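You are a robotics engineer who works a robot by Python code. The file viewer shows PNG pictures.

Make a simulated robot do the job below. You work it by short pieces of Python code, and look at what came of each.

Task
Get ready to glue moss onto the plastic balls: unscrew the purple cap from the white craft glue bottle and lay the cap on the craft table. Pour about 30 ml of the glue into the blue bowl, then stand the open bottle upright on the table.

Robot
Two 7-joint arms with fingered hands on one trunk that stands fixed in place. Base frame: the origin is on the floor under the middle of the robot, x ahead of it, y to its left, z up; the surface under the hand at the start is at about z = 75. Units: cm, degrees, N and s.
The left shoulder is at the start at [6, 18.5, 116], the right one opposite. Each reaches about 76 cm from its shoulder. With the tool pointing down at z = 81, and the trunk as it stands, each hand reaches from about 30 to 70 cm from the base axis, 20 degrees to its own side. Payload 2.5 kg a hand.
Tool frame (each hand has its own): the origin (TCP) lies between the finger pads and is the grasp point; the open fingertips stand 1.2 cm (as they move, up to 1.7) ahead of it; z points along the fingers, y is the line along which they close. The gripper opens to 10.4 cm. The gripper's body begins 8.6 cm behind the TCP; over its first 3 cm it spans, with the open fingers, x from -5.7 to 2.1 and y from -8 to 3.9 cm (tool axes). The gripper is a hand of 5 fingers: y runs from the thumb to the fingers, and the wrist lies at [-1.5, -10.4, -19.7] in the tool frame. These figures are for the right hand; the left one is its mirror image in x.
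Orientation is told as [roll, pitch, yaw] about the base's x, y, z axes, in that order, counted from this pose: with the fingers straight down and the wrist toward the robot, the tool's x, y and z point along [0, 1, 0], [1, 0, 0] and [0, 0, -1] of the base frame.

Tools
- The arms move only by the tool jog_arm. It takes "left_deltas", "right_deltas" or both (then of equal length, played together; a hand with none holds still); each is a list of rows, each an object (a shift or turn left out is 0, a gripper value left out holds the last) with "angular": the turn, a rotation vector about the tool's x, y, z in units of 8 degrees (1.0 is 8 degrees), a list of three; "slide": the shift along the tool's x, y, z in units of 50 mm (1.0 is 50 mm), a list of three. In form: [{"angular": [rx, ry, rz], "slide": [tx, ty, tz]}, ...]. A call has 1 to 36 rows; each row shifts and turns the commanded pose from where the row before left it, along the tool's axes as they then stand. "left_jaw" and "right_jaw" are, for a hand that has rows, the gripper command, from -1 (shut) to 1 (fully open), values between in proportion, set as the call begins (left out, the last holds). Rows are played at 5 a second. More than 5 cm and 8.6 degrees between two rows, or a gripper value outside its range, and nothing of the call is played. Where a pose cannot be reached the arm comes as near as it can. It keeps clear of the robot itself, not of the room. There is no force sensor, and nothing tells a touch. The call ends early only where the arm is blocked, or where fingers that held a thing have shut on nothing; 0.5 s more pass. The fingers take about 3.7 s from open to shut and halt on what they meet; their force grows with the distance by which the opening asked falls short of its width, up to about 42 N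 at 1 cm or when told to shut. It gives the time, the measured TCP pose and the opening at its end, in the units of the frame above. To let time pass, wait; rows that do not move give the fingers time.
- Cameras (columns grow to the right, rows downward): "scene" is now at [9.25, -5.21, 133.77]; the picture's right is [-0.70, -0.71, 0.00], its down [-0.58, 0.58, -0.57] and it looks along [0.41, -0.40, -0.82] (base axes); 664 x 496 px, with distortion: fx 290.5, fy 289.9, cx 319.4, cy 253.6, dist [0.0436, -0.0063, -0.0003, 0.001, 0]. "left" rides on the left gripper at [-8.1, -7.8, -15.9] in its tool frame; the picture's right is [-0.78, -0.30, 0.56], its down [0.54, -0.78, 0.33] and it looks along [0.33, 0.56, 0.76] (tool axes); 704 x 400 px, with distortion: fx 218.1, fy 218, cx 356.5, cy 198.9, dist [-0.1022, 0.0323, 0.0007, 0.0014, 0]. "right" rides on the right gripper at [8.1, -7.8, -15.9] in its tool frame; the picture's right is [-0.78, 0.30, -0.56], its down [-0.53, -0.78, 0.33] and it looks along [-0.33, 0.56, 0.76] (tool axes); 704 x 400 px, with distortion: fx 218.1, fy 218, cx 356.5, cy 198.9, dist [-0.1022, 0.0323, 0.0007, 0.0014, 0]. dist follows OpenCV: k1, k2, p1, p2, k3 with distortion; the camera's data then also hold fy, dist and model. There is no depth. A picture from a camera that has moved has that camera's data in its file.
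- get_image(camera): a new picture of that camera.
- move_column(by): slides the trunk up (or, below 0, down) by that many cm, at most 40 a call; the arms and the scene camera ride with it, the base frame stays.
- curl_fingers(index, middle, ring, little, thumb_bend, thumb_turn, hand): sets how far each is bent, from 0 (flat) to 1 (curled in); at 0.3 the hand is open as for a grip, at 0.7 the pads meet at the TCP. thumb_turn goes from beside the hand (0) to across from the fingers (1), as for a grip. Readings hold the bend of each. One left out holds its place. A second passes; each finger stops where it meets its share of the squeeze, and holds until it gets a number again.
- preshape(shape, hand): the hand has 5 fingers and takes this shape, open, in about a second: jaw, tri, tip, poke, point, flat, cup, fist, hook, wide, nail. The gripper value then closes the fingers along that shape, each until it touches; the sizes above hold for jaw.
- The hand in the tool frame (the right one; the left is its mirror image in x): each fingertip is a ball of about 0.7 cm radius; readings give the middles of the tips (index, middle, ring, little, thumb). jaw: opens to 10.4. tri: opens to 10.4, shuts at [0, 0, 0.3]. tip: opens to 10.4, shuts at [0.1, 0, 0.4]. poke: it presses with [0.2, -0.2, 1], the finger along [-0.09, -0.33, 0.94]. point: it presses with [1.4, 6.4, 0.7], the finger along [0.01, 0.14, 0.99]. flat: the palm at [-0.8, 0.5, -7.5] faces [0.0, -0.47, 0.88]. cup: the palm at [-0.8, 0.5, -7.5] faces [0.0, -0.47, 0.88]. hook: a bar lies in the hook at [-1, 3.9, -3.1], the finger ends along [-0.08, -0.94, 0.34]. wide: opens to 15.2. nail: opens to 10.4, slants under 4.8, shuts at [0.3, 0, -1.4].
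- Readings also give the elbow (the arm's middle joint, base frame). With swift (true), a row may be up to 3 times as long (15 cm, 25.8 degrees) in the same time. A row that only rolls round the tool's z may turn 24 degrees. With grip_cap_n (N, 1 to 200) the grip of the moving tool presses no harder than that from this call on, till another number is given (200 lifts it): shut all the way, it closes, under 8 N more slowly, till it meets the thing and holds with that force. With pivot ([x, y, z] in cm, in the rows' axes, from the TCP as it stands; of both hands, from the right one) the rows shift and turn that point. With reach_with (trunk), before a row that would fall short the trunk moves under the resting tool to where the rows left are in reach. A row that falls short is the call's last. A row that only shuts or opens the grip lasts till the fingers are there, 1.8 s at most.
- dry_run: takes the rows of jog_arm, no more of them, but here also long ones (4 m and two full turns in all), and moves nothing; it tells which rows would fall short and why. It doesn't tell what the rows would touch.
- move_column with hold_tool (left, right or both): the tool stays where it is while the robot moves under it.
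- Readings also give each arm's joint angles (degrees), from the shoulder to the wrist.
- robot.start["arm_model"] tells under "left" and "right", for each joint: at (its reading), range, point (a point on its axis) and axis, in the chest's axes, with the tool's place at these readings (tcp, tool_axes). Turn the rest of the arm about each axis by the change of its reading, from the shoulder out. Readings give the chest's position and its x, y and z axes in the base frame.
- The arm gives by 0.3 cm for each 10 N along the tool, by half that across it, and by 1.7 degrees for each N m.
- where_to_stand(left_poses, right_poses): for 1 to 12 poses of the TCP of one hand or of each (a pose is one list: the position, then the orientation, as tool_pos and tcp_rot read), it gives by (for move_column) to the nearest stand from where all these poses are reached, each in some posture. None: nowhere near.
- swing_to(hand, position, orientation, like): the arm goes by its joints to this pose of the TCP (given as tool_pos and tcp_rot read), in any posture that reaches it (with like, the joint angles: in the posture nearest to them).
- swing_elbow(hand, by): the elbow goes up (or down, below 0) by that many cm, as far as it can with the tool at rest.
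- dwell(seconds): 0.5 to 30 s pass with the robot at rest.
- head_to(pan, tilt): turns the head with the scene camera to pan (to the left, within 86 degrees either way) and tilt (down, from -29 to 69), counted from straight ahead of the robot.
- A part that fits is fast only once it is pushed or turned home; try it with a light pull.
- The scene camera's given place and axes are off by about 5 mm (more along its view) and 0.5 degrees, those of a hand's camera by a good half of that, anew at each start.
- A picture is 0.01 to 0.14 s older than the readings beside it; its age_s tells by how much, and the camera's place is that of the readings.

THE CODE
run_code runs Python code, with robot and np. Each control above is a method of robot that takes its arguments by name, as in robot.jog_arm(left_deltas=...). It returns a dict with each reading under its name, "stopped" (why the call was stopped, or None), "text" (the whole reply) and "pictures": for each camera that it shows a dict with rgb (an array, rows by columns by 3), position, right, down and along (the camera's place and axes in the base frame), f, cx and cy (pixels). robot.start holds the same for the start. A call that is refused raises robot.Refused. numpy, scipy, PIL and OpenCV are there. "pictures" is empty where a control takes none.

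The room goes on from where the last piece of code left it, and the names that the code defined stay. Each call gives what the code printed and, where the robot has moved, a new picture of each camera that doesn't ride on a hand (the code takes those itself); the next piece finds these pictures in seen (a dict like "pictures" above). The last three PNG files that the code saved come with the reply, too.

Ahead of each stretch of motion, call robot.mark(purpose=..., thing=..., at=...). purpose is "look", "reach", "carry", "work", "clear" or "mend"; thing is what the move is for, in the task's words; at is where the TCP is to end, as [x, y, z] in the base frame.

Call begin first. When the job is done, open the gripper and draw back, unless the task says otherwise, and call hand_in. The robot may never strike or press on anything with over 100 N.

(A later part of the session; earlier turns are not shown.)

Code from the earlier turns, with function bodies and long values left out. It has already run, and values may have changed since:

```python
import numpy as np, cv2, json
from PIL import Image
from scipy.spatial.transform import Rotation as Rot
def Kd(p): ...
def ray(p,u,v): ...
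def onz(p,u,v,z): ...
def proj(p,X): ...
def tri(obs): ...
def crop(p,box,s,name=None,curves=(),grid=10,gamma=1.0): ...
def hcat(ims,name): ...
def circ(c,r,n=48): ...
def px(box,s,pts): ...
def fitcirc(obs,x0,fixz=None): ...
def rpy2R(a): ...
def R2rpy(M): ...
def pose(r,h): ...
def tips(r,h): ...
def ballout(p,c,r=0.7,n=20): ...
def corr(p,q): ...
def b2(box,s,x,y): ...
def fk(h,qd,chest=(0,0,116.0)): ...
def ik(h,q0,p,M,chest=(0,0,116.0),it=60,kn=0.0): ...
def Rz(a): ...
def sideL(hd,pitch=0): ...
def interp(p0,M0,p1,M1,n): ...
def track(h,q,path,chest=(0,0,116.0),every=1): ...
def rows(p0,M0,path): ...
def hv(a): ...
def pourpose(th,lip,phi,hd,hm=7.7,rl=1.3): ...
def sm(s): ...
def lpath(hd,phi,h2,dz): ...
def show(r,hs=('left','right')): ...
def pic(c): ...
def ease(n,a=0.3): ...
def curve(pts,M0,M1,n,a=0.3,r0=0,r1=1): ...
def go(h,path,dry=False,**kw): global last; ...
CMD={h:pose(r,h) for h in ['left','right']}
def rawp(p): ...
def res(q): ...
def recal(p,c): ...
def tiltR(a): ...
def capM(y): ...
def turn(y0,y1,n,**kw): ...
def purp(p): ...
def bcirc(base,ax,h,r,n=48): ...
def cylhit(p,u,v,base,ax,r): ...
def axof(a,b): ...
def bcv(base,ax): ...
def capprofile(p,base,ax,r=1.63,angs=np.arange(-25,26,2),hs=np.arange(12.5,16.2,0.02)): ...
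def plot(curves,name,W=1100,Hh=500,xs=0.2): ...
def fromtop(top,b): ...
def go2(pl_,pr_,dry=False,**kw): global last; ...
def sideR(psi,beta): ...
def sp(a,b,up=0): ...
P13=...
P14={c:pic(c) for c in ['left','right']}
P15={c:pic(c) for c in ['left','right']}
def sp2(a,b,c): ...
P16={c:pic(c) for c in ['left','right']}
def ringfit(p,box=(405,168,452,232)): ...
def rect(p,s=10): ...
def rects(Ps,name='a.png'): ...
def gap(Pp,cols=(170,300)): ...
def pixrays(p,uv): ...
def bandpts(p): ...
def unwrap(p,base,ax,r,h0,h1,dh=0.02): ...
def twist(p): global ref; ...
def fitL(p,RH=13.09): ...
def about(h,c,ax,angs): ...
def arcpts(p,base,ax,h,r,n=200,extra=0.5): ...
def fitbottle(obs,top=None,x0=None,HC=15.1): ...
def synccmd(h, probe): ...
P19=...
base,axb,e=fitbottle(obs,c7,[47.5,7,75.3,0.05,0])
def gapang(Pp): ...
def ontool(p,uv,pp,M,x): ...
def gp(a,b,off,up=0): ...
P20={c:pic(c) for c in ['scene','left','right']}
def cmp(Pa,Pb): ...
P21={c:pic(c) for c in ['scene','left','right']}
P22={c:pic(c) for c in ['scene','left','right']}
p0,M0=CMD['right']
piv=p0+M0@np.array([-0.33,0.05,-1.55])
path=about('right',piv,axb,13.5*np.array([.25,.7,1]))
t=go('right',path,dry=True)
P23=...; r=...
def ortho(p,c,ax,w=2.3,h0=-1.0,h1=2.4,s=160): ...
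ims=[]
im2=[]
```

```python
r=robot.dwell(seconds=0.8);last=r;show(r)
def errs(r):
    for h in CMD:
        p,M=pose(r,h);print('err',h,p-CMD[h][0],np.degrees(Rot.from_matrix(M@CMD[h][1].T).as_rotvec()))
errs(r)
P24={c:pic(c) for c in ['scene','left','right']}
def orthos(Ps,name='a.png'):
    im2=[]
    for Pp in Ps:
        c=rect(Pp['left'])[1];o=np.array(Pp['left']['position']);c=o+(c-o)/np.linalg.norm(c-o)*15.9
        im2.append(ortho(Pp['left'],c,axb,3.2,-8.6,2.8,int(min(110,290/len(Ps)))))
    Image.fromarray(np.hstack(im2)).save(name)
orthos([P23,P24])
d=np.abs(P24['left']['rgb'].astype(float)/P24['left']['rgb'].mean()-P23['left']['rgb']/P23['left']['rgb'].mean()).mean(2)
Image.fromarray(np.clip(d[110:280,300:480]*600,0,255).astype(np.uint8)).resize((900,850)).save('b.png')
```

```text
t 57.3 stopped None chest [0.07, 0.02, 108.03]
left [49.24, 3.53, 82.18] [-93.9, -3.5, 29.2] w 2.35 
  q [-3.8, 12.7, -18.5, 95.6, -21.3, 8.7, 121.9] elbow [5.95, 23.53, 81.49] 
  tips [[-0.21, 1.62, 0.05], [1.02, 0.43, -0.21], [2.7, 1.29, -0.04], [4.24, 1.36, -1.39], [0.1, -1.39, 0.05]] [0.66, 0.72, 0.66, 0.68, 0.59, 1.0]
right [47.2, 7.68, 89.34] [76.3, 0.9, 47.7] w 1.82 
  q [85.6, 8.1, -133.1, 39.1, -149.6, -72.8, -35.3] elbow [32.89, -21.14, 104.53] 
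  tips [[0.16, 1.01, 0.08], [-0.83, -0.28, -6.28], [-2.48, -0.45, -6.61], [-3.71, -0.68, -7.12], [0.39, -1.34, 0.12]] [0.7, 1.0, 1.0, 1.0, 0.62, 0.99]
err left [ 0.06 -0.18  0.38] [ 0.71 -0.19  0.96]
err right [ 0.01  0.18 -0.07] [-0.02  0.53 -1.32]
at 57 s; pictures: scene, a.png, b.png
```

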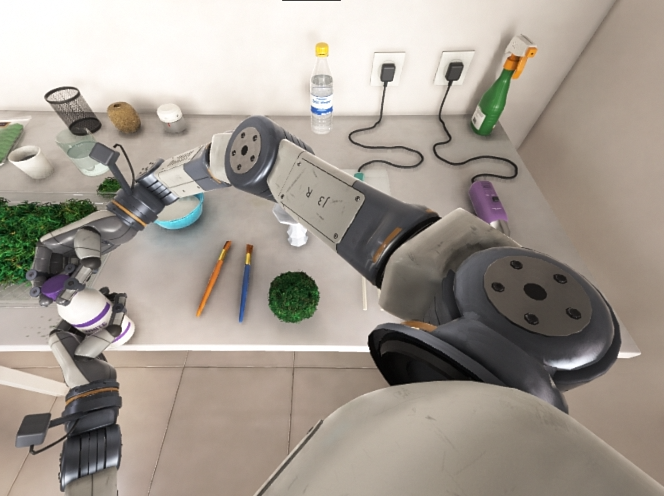

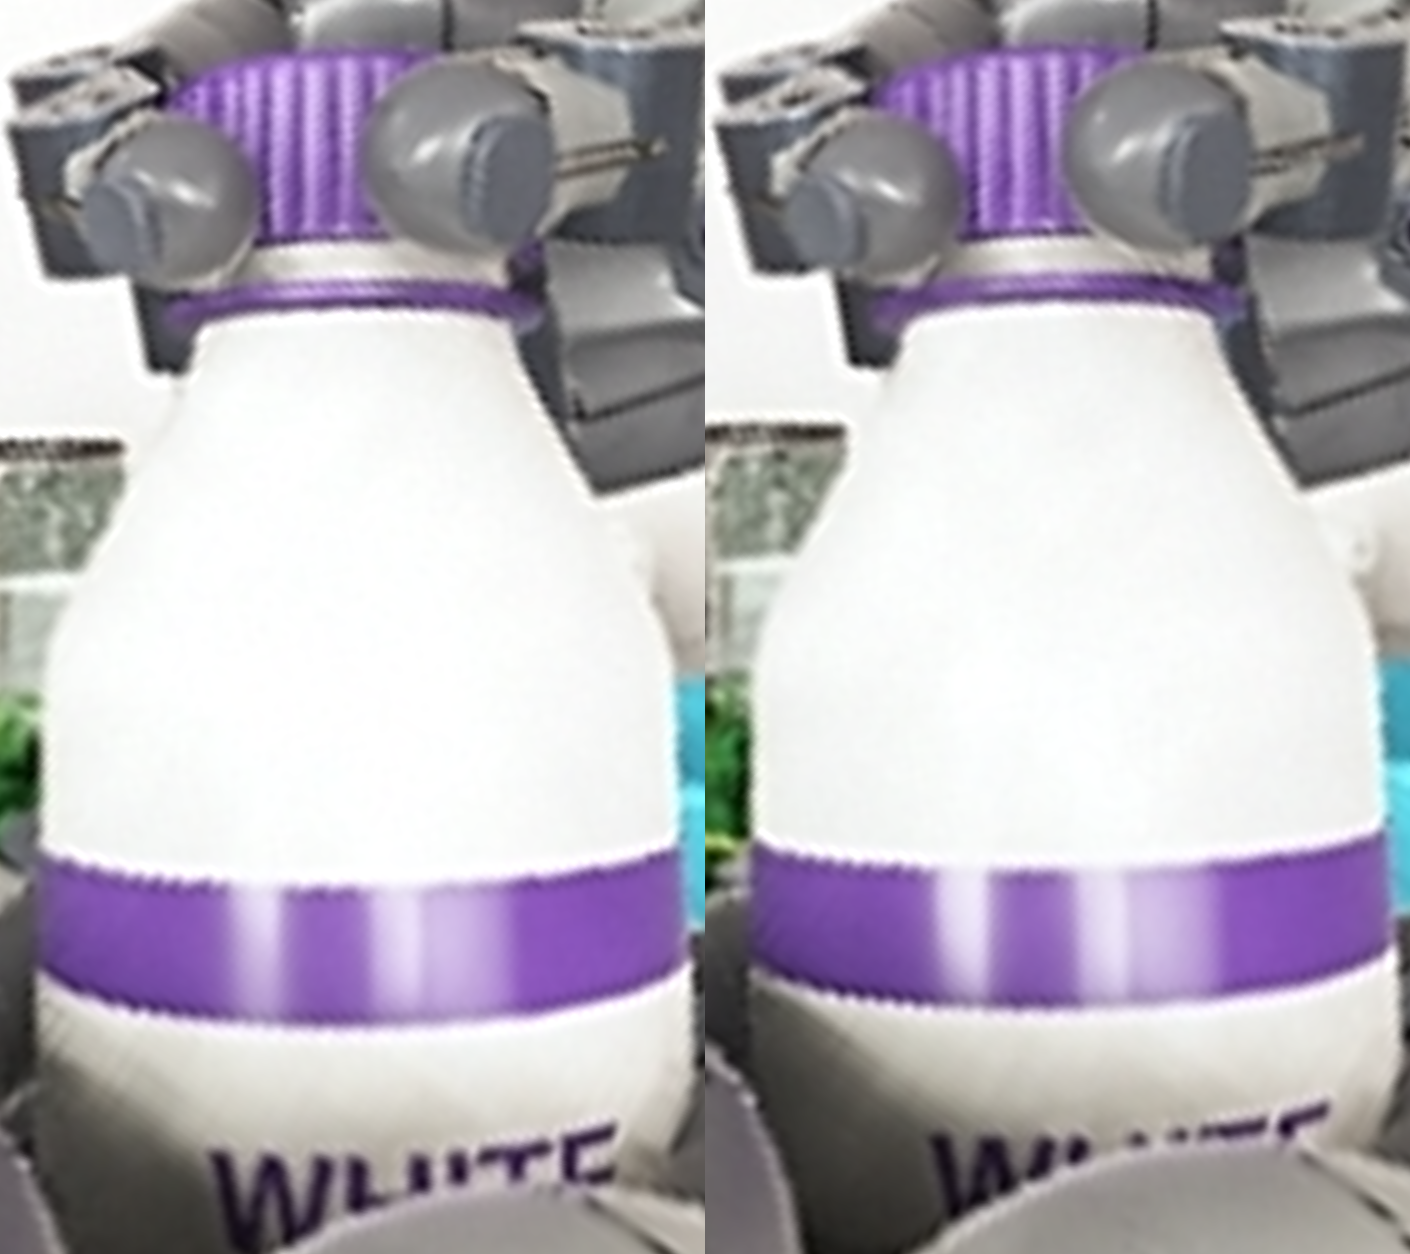

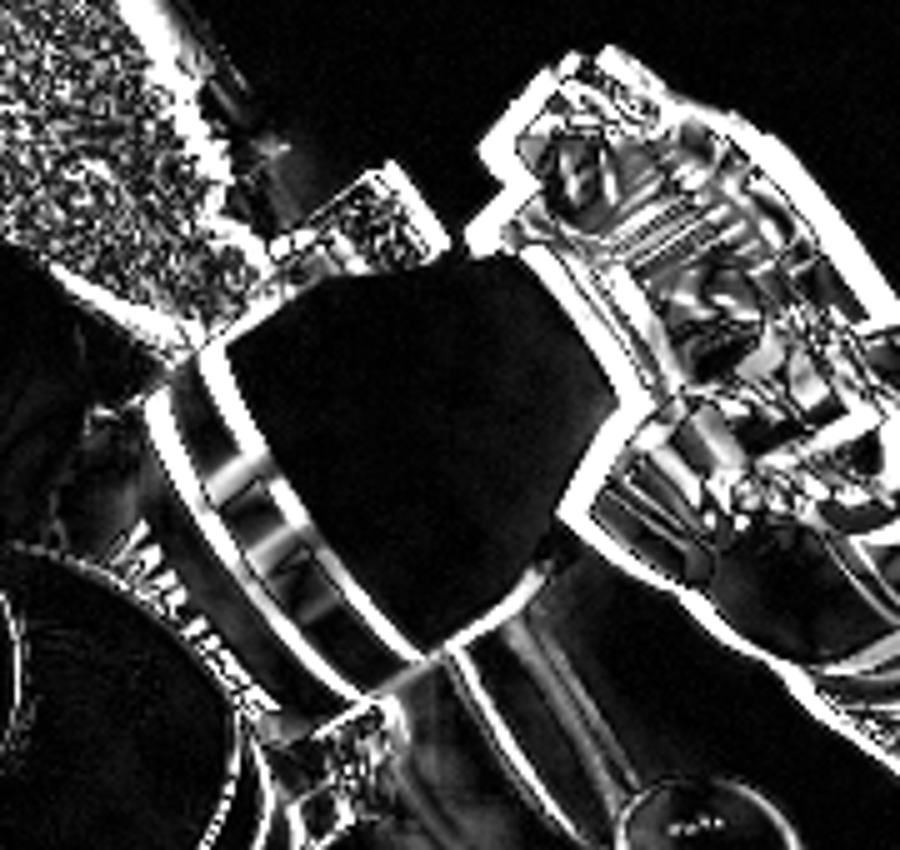

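```python
def enh(p,box,s,lo,hi):
    x0,y0,x1,y1=box;a=p['rgb'][y0:y1,x0:x1].astype(float).mean(2)
    return Image.fromarray(np.clip((a-lo)/(hi-lo)*255,0,255).astype(np.uint8)).resize(((x1-x0)*s,(y1-y0)*s),Image.BICUBIC).convert('RGB')
hcat([enh(Pp['right'],(345,208,392,255),10,20,70) for Pp in [P21,P22,P23,P24]],'a.png')
hcat([enh(Pp['right'],(335,208,382,262),10,25,70) for Pp in [P14,P15,P16,P20]],'b.png')
hcat([crop(Pp['scene'],(35,270,75,305),14,None,grid=0) for Pp in [P22,P23,P24]],'c.png')
```

```text
at 57 s; pictures: a.png, b.png, c.png
```

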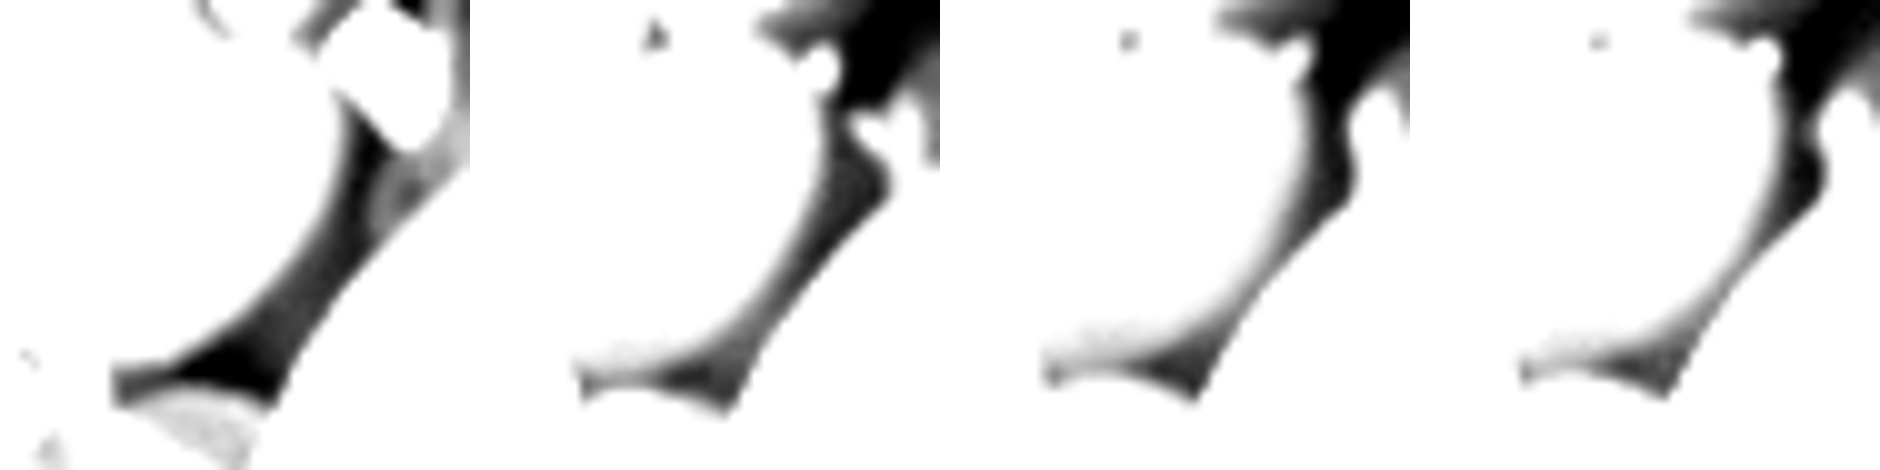

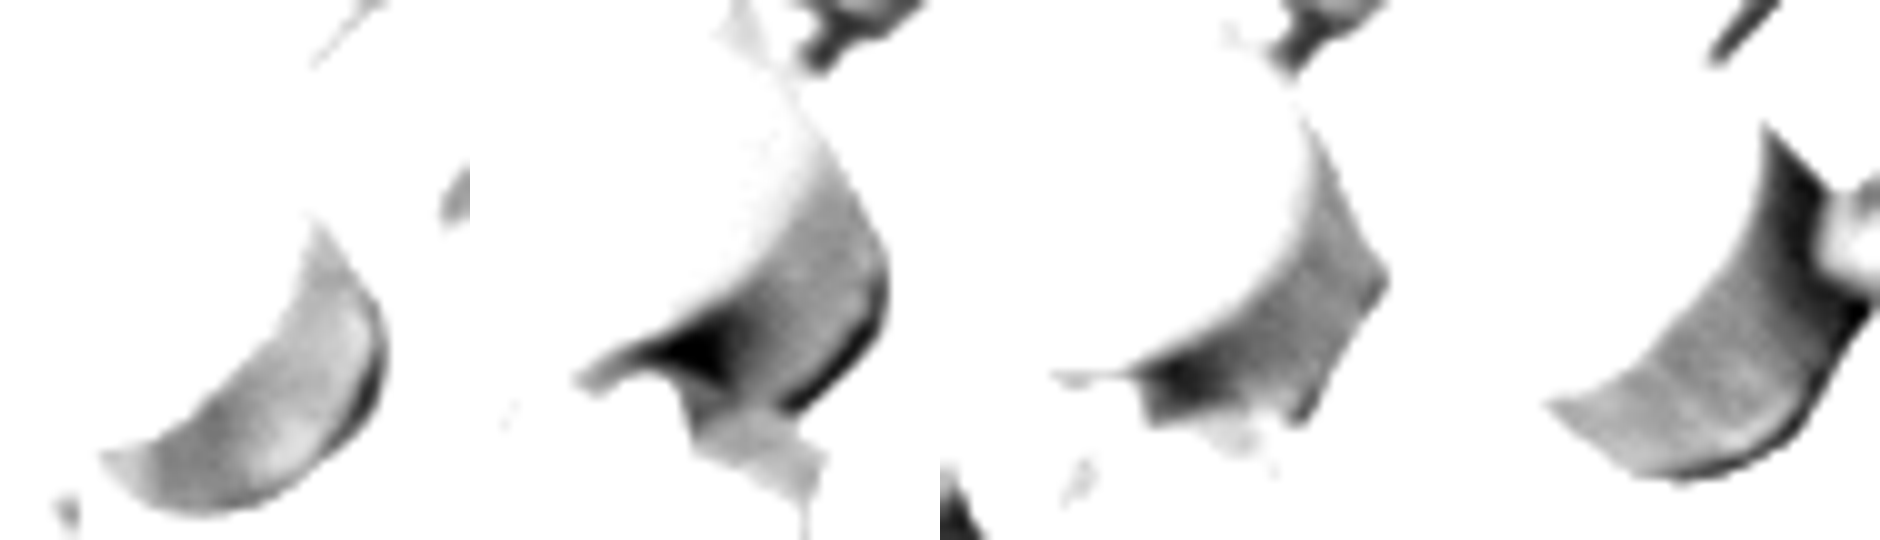

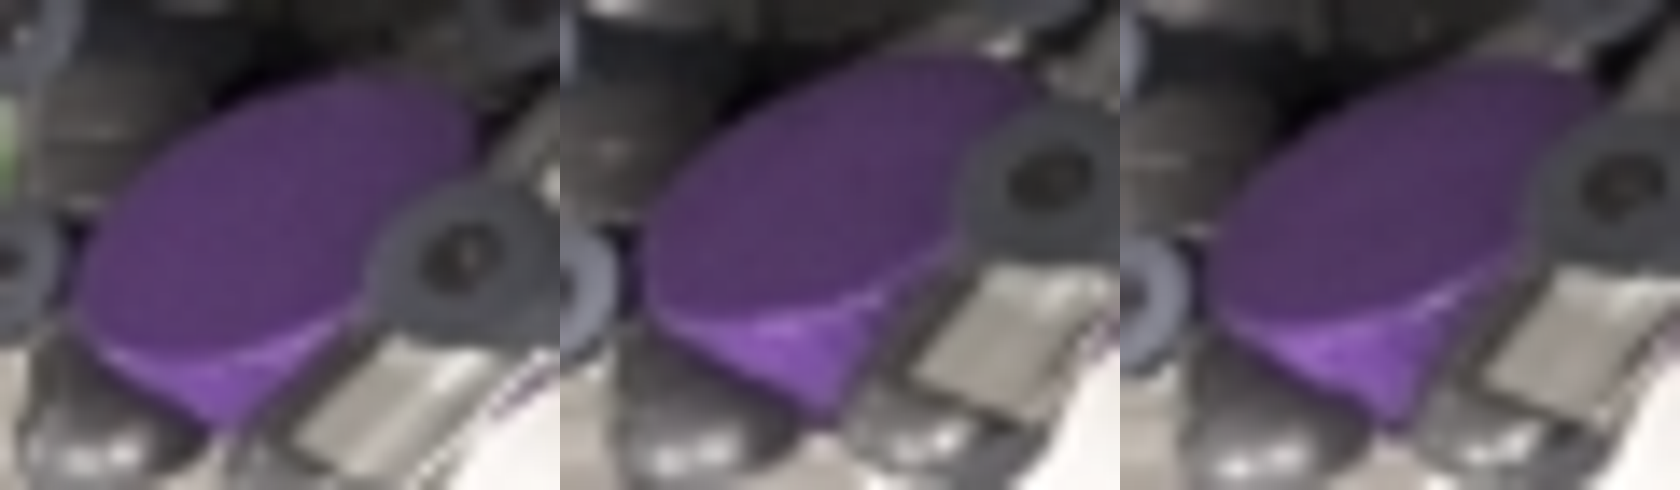

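```python
p0,M0=CMD['right'];piv=p0+M0@np.array([-0.33,0.05,-1.55])
path=about('right',piv,axb,[5.5])
t=go('right',path,dry=True);print(t)
if t.startswith('every'):
    r=go('right',path);show(r);errs(r)
    P25={c:pic(c) for c in ['scene','left','right']}
    ims=[]
    for Pp in [P22,P23,P24,P25]:
        c=rect(Pp['left'])[1];o=np.array(Pp['left']['position']);c=o+(c-o)/np.linalg.norm(c-o)*15.9
        ims.append(ortho(Pp['left'],c,axb,2.3,-0.5,1.4))
    Image.fromarray(np.vstack(ims)).save('b.png');orthos([P24,P25])
```

```text
max step 0.15131400698709885 5.500000000000001
every row is in reach
right fingertips at the last pose, as now bent (base frame): [[47.6, 8.4, 89.6], [52.1, 3.6, 90.2], [52.6, 3.0, 88.6], [53.1, 2.4, 87.6], [46.2, 6.5, 89.8]]
err [0.04 0.18 0.01] [ 0.29  0.47 -1.51]
t 58.1 stopped None chest [0.07, 0.01, 108.03]
left [49.36, 3.5, 81.79] [-93.9, -2.6, 29.1] w 2.26 
  q [-3.4, 13.2, -19.0, 95.5, -21.0, 8.1, 122.6] elbow [6.17, 24.21, 81.29] 
  tips [[-0.83, 1.34, 0.23], [1.04, 0.46, -0.09], [2.7, 1.29, -0.04], [4.21, 1.23, -1.38], [-0.16, -1.42, 0.02]] [0.67, 0.72, 0.66, 0.69, 0.59, 1.0]
right [47.14, 7.56, 89.42] [76.5, 0.2, 53.0] w 1.84 
  q [76.8, -2.5, -133.5, 11.2, -151.2, -89.9, -29.0] elbow [31.87, -15.95, 100.41] 
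  tips [[0.16, 1.01, 0.08], [-0.83, -0.28, -6.28], [-2.48, -0.45, -6.61], [-3.71, -0.68, -7.12], [0.39, -1.34, 0.12]] [0.7, 1.0, 1.0, 1.0, 0.62, 0.99]
["right joints allow a turn about the tool's z of: [50.0, 0.0]"]
err left [ 0.18 -0.21 -0.01] [0.28 0.6  0.86]
err right [0.04 0.18 0.01] [ 0.29  0.47 -1.51]
at 58 s; pictures: scene, b.png, a.png
```

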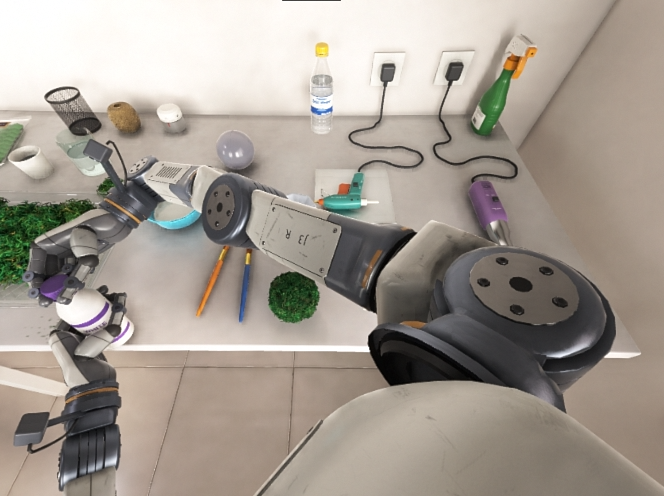

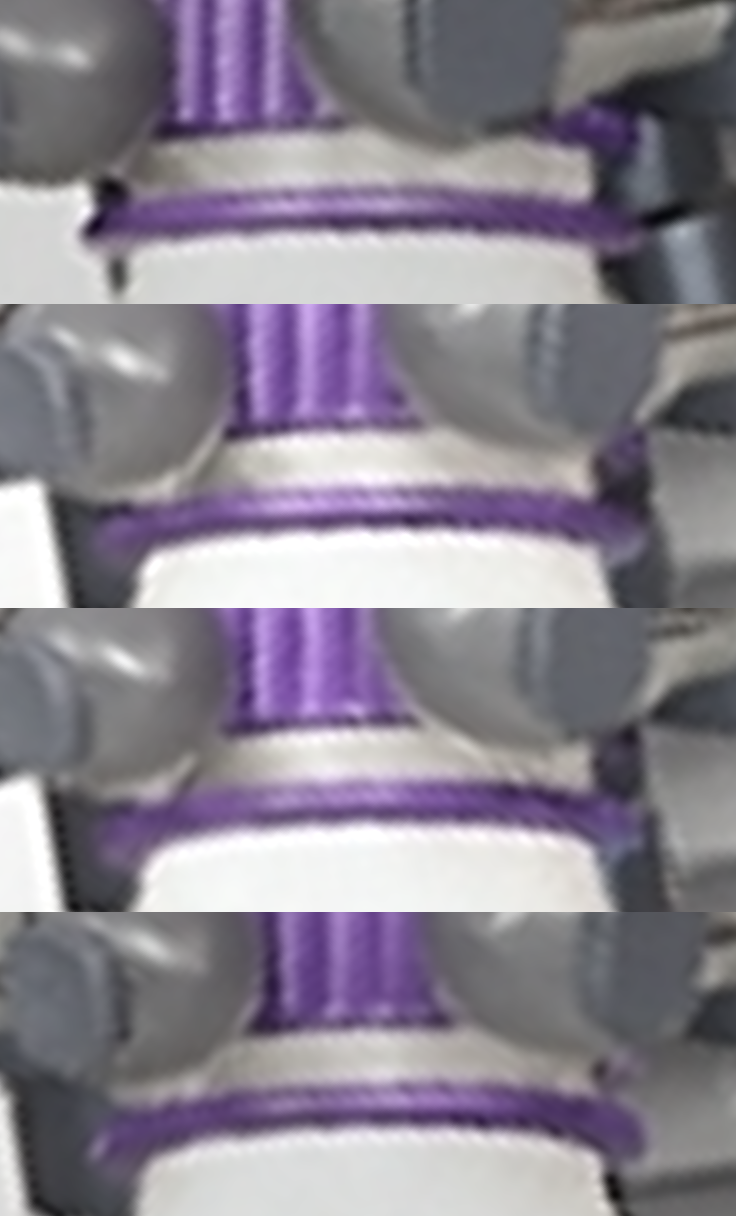

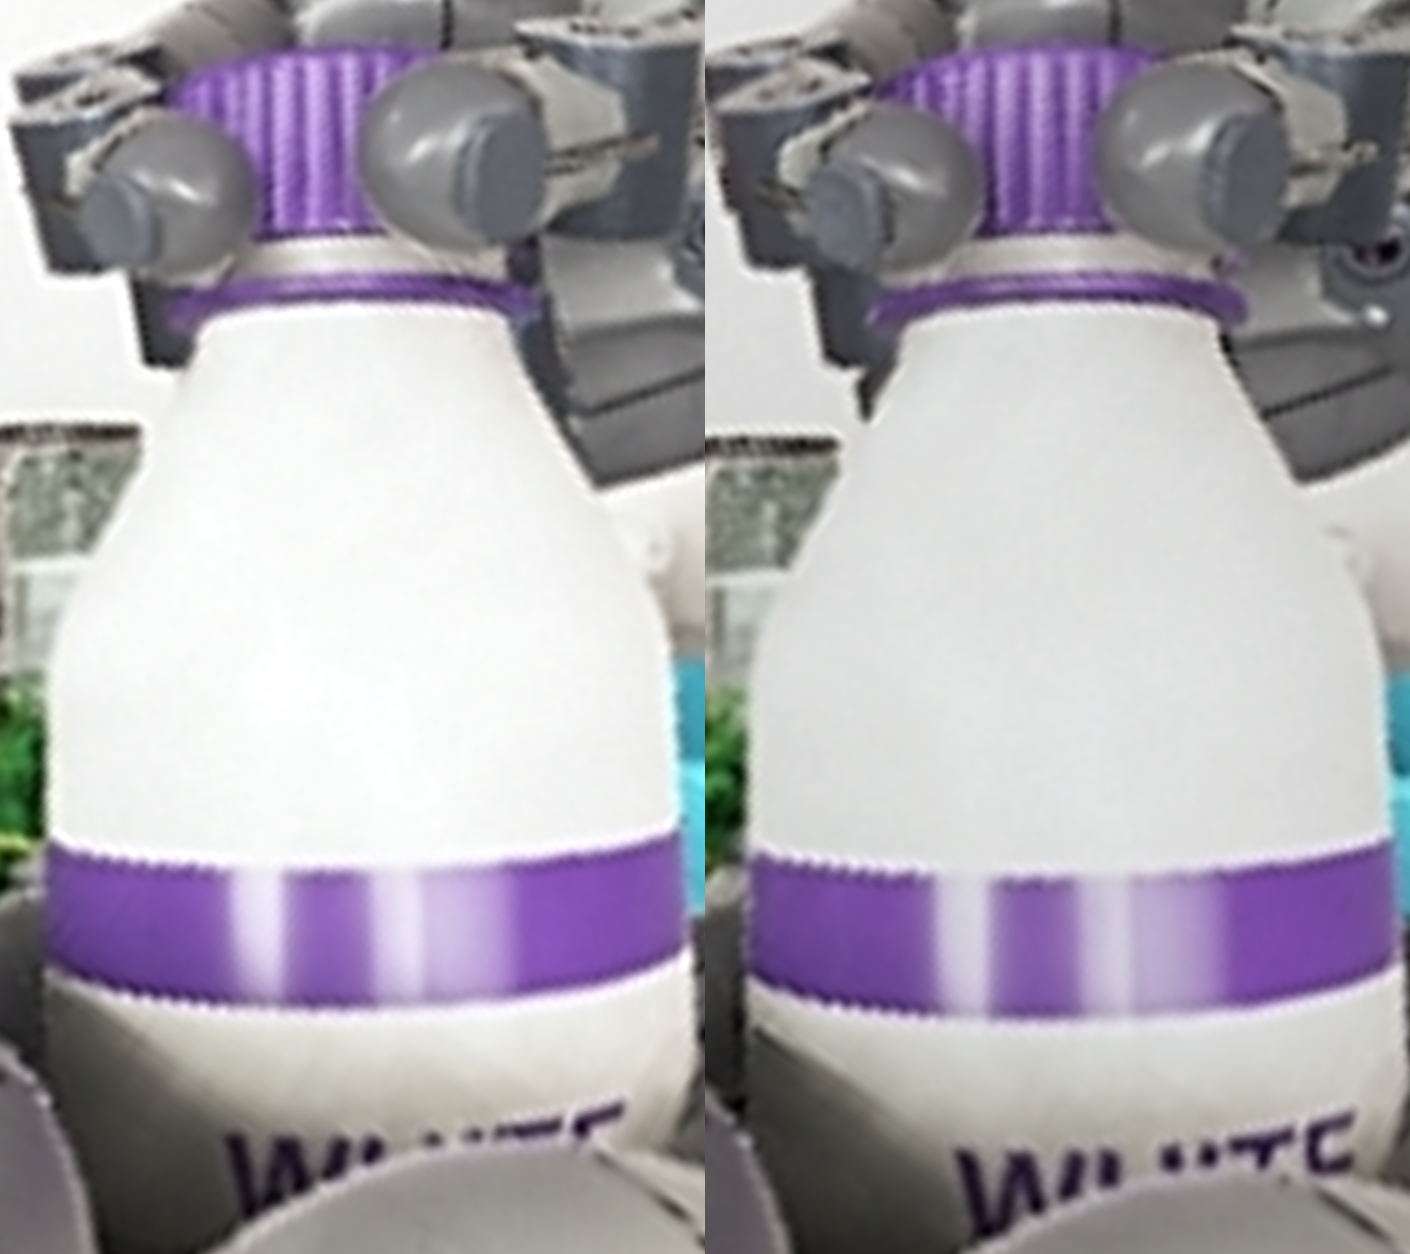

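```python
robot.mark(purpose='work',thing='purple cap',at=CMD['right'][0].round(1).tolist())
r=robot.curl_fingers(index=0.8,middle=0.8,ring=0.8,little=0.8,thumb_bend=0.7,hand='left');last=r;show(r);errs(r)
P26={c:pic(c) for c in ['scene','left','right']}
r=robot.curl_fingers(middle=0.94,hand='right');last=r;show(r);errs(r)
P27={c:pic(c) for c in ['scene','left','right']}
orthos([P25,P26,P27])
hcat([crop(Pp['scene'],(15,220,145,360),5) for Pp in [P25,P26,P27]],'b.png')
hcat([crop(Pp['right'],(320,185,420,295),6) for Pp in [P25,P26,P27]],'c.png')
```

```text
t 59.4 stopped None chest [0.07, 0.02, 108.03]
left [49.35, 3.55, 81.9] [-94.2, -2.9, 28.7] w 2.96 
  q [-3.4, 13.5, -19.0, 95.1, -20.8, 9.1, 122.7] elbow [6.18, 24.35, 81.66] 
  tips [[-0.92, 0.77, -0.28], [0.96, -0.59, -1.21], [2.52, -0.74, -1.58], [3.92, 0.11, -1.88], [-0.11, -3.5, 0.61]] [0.72, 0.78, 0.78, 0.74, 0.32, 0.98]
right [47.07, 7.48, 89.56] [76.8, 0.4, 53.5] w 1.81 
  q [76.9, -2.5, -133.6, 11.2, -151.2, -90.4, -28.8] elbow [31.87, -15.95, 100.41] 
  tips [[0.26, 1.01, 0.05], [-0.88, -0.07, -6.24], [-2.48, -0.45, -6.61], [-3.71, -0.68, -7.12], [0.39, -1.34, 0.12]] [0.7, 1.0, 1.0, 1.0, 0.63, 0.99]
err left [ 0.17 -0.16  0.1 ] [0.16 0.19 0.44]
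err right [-0.03  0.1   0.15] [ 0.3   0.83 -1.01]
t 60.4 stopped None chest [0.07, 0.02, 108.03]
left [49.34, 3.65, 81.78] [-94.1, -2.9, 29.0] w 3.43 
  q [-3.6, 13.2, -18.7, 95.1, -20.9, 8.9, 122.5] elbow [6.17, 23.62, 81.34] 
  tips [[-0.78, 0.81, -0.36], [1.02, -0.71, -1.29], [2.42, -0.88, -1.6], [4.08, 0.01, -1.89], [-0.11, -4.01, 0.59]] [0.72, 0.78, 0.78, 0.75, 0.32, 0.98]
right [47.25, 7.37, 89.43] [76.5, 0.5, 53.2] w 0.89 
  q [76.8, -2.5, -133.6, 10.8, -151.2, -90.2, -28.7] elbow [31.87, -15.95, 100.41] 
  tips [[0.37, 1.3, 0.22], [-0.81, -0.17, -6.04], [-2.48, -0.45, -6.61], [-3.71, -0.68, -7.12], [0.39, -1.09, 0.09]] [0.68, 1.0, 1.0, 1.0, 0.64, 0.99]
err left [ 0.16 -0.06 -0.02] [0.25 0.24 0.75]
err right [ 0.15 -0.01  0.02] [ 0.05  0.65 -1.31]
at 60 s; pictures: scene, a.png, b.png, c.png
```

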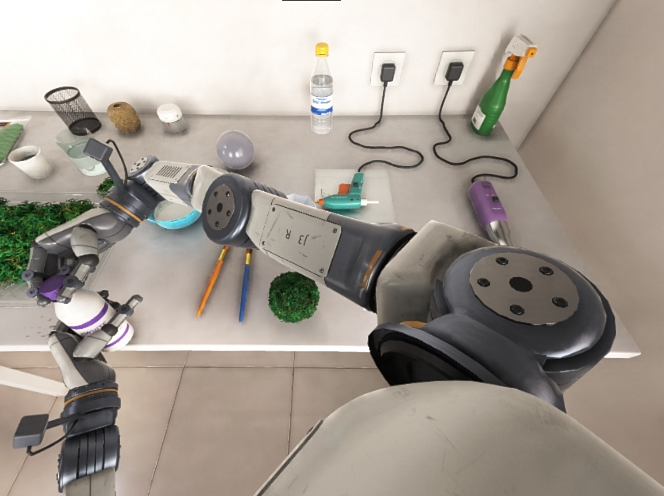

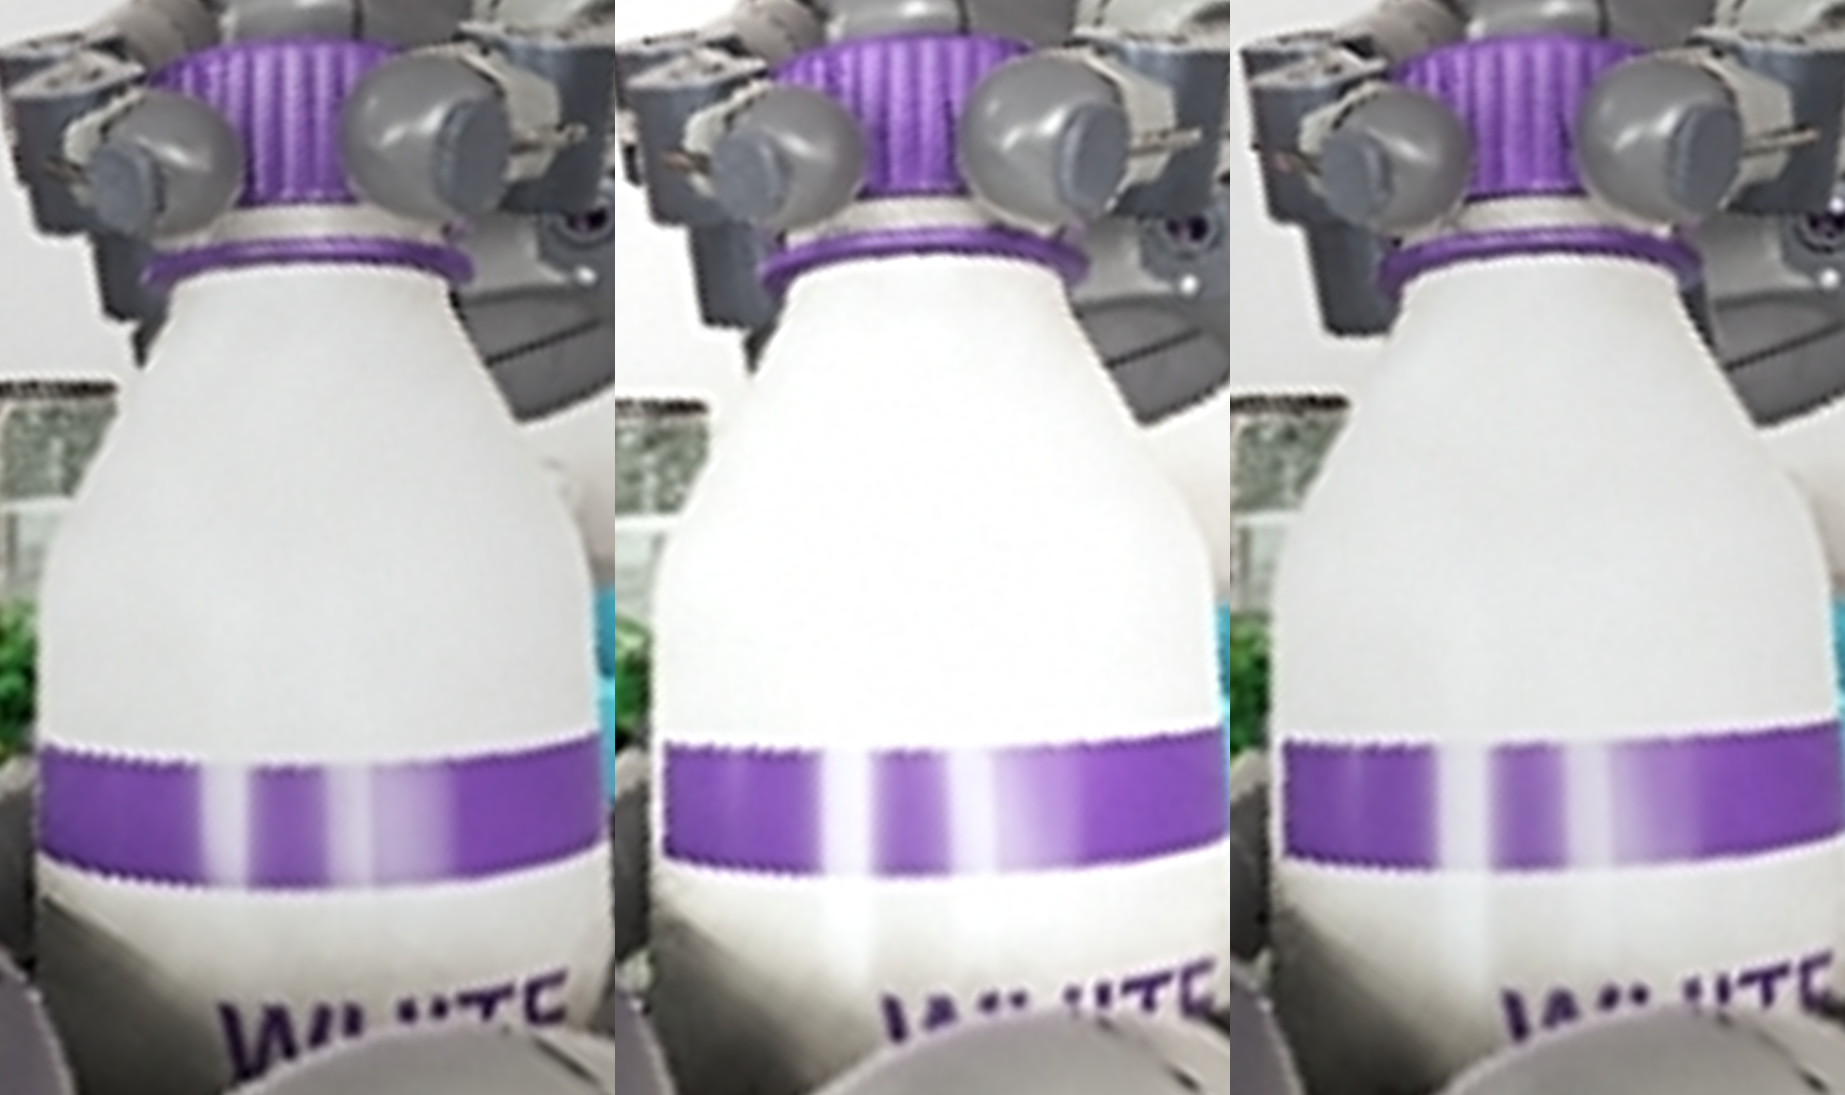

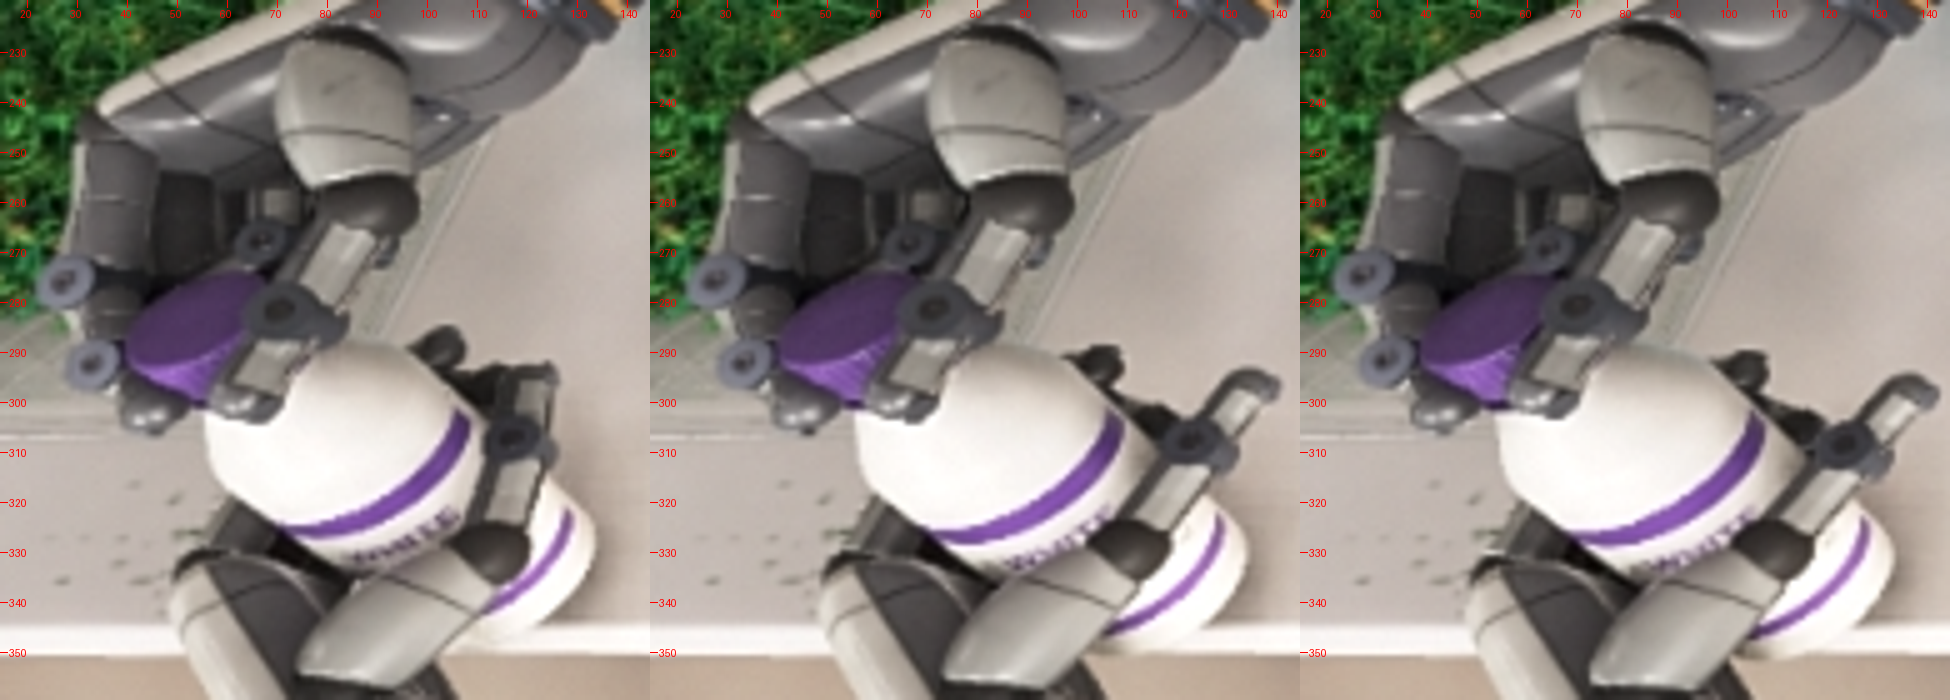

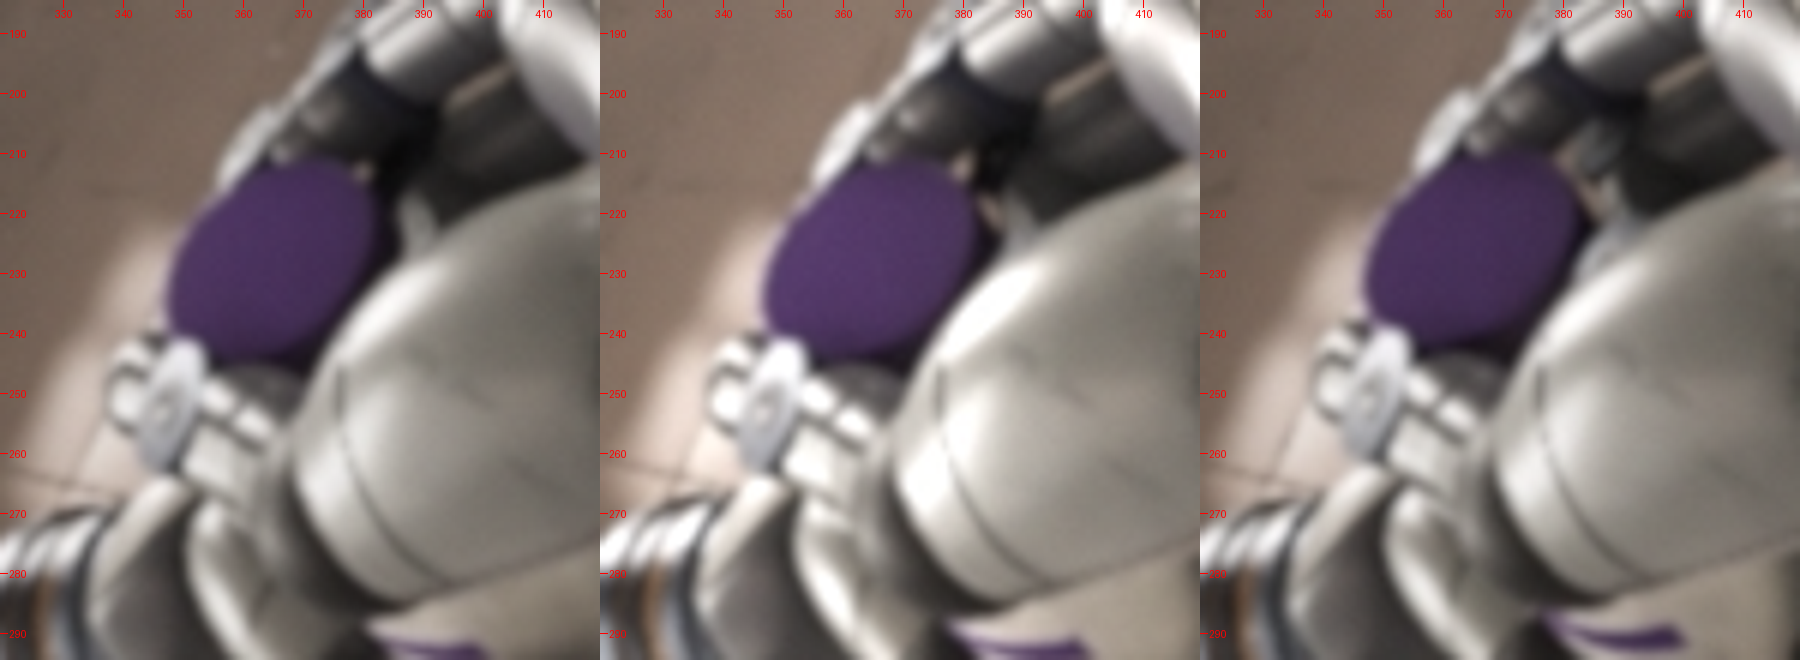

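```python
crop(P27['scene'],(20,190,200,360),7,'a.png',gamma=2.2);crop(P27['left'],(270,110,560,330),5,'b.png')
```

```text
at 60 s; pictures: a.png, b.png
```

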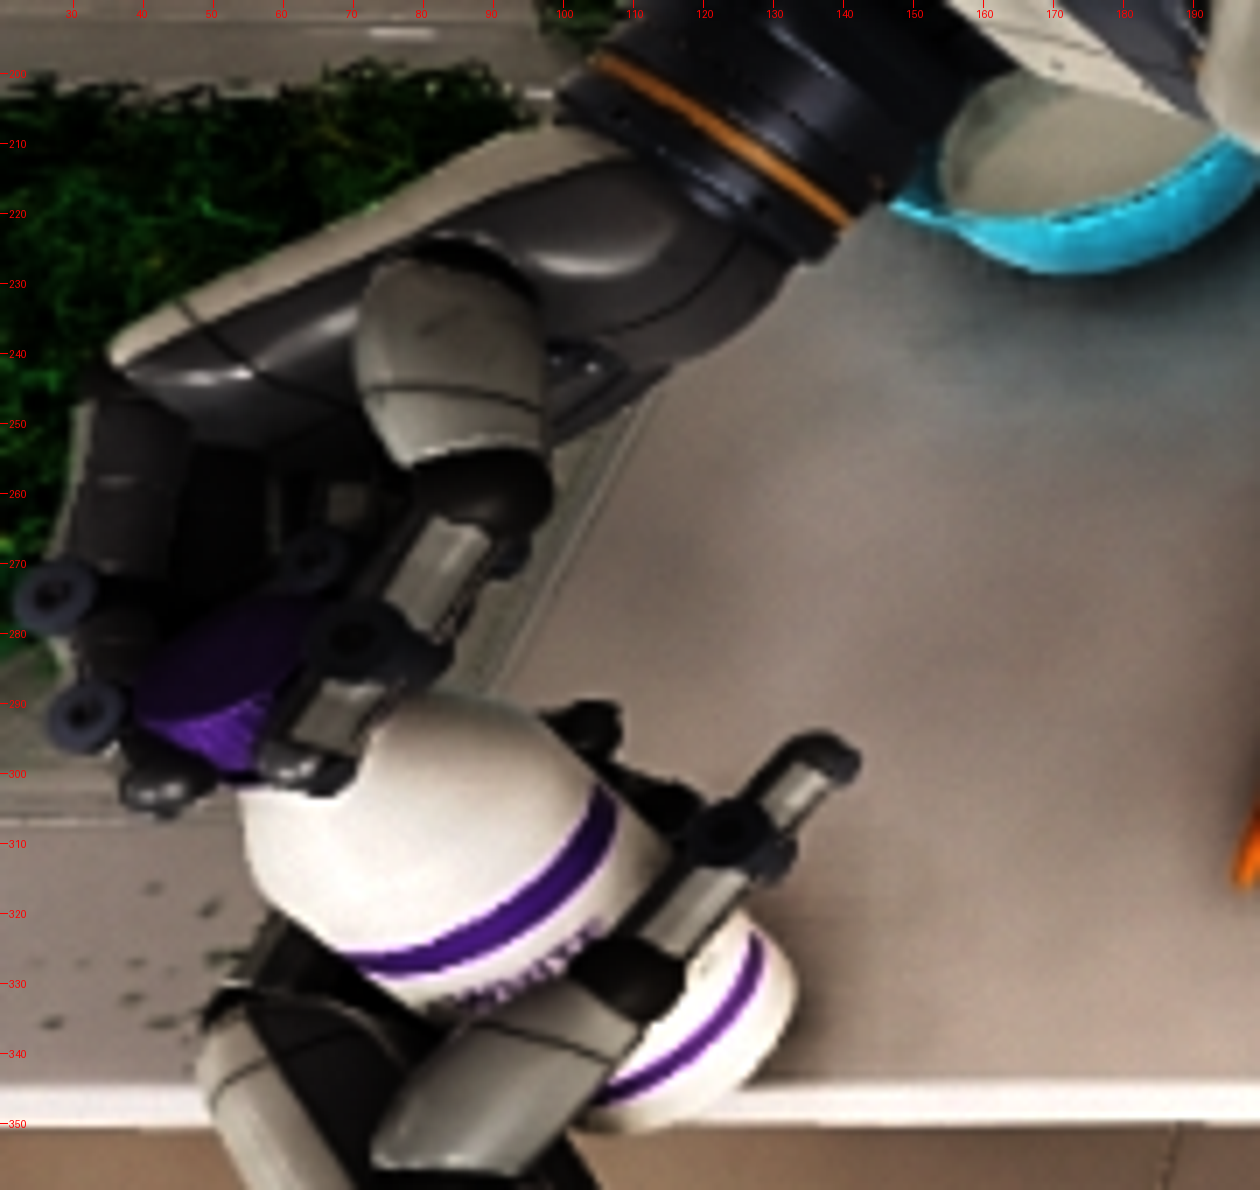

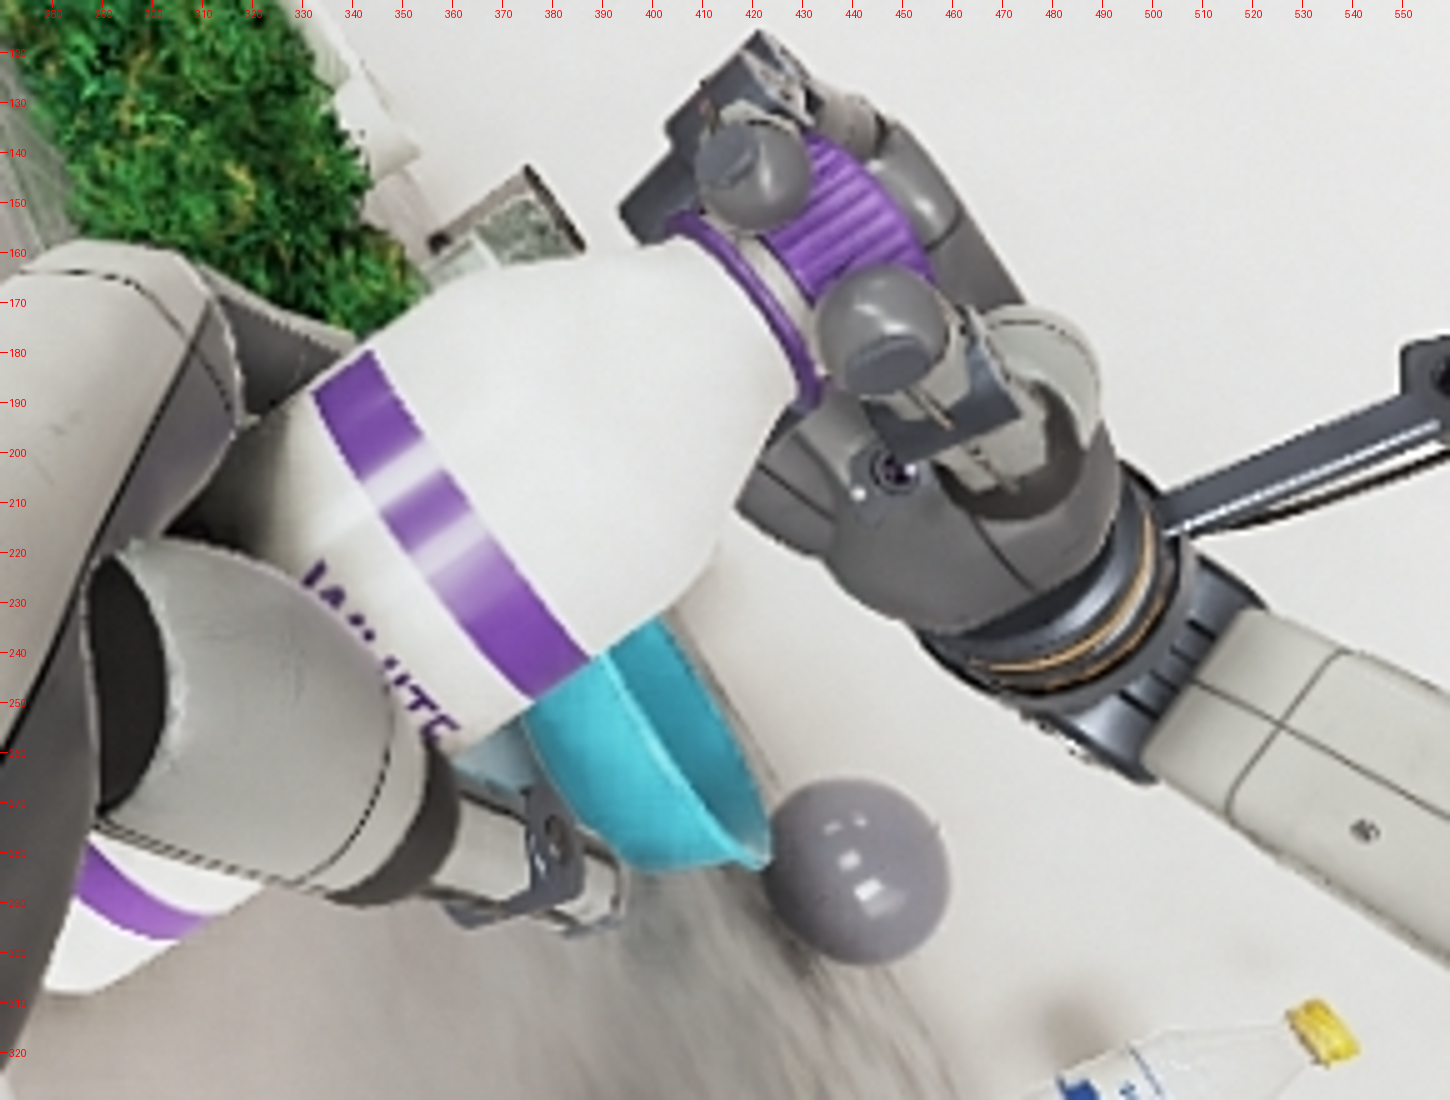

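```python
import inspect
sb=((20,190),7); lb=((270,110),5)
S=P27['scene'];L=P27['left']
def pxx(b,pts): return np.array([[b[0][0]+(u+0.5)/b[1]-0.5,b[0][1]+(v+0.5)/b[1]-0.5] for u,v in pts])
print(px((20,190,100,100),7,[(753,935)]), pxx(sb,[(753,935)]))
obs=[(S,2.2,2.75,pxx(sb,[(753,935),(740,1000),(680,1062),(610,1094)]),1),
(S,0.5,2.75,pxx(sb,[(797,990),(770,1055),(700,1115),(630,1132)]),1.5),
(S,8.27,2.75,pxx(sb,[(603,810),(560,878),(490,935),(410,966)]),1),
(L,8.64,2.75,pxx(lb,[(385,370),(450,480),(520,575),(580,648)]),1),
(L,7.9,2.75,pxx(lb,[(325,425),(385,520),(450,610),(520,690)]),1),
(L,13.09,1.6,pxx(lb,[(675,222),(720,248),(775,315),(808,395)]),1),
(L,2.2,2.75,pxx(lb,[(100,875),(165,925)]),1.5),
(L,0.5,2.75,pxx(lb,[(60,990),(95,992)]),2)]
res=fitbottle(obs); print(res)
base,ax=res[0],res[1]
print(base+ax*15.1, np.degrees(np.arccos(ax[2])), np.degrees(np.arctan2(ax[1],ax[0])))
from PIL import Image
Pn={c:pic(c) for c in ('scene','left','right')}
Image.fromarray(Pn['scene']['rgb']).resize((1328,992),Image.LANCZOS).save('s.png')
Image.fromarray(Pn['left']['rgb']).resize((1408,800),Image.LANCZOS).save('l.png')
Image.fromarray(Pn['right']['rgb']).resize((1408,800),Image.LANCZOS).save('r.png')
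```

```text
[(127.07142857142857, 323.07142857142856)] [[127.14 323.14]]
(array([45.85,  7.85, 75.6 ]), array([ 0.18, -0.07,  0.98]), np.float64(0.8944068935789512))
[48.56  6.86 90.42] 11.000904416768664 -20.007399649539966
at 60 s; pictures: s.png, l.png, r.png
```

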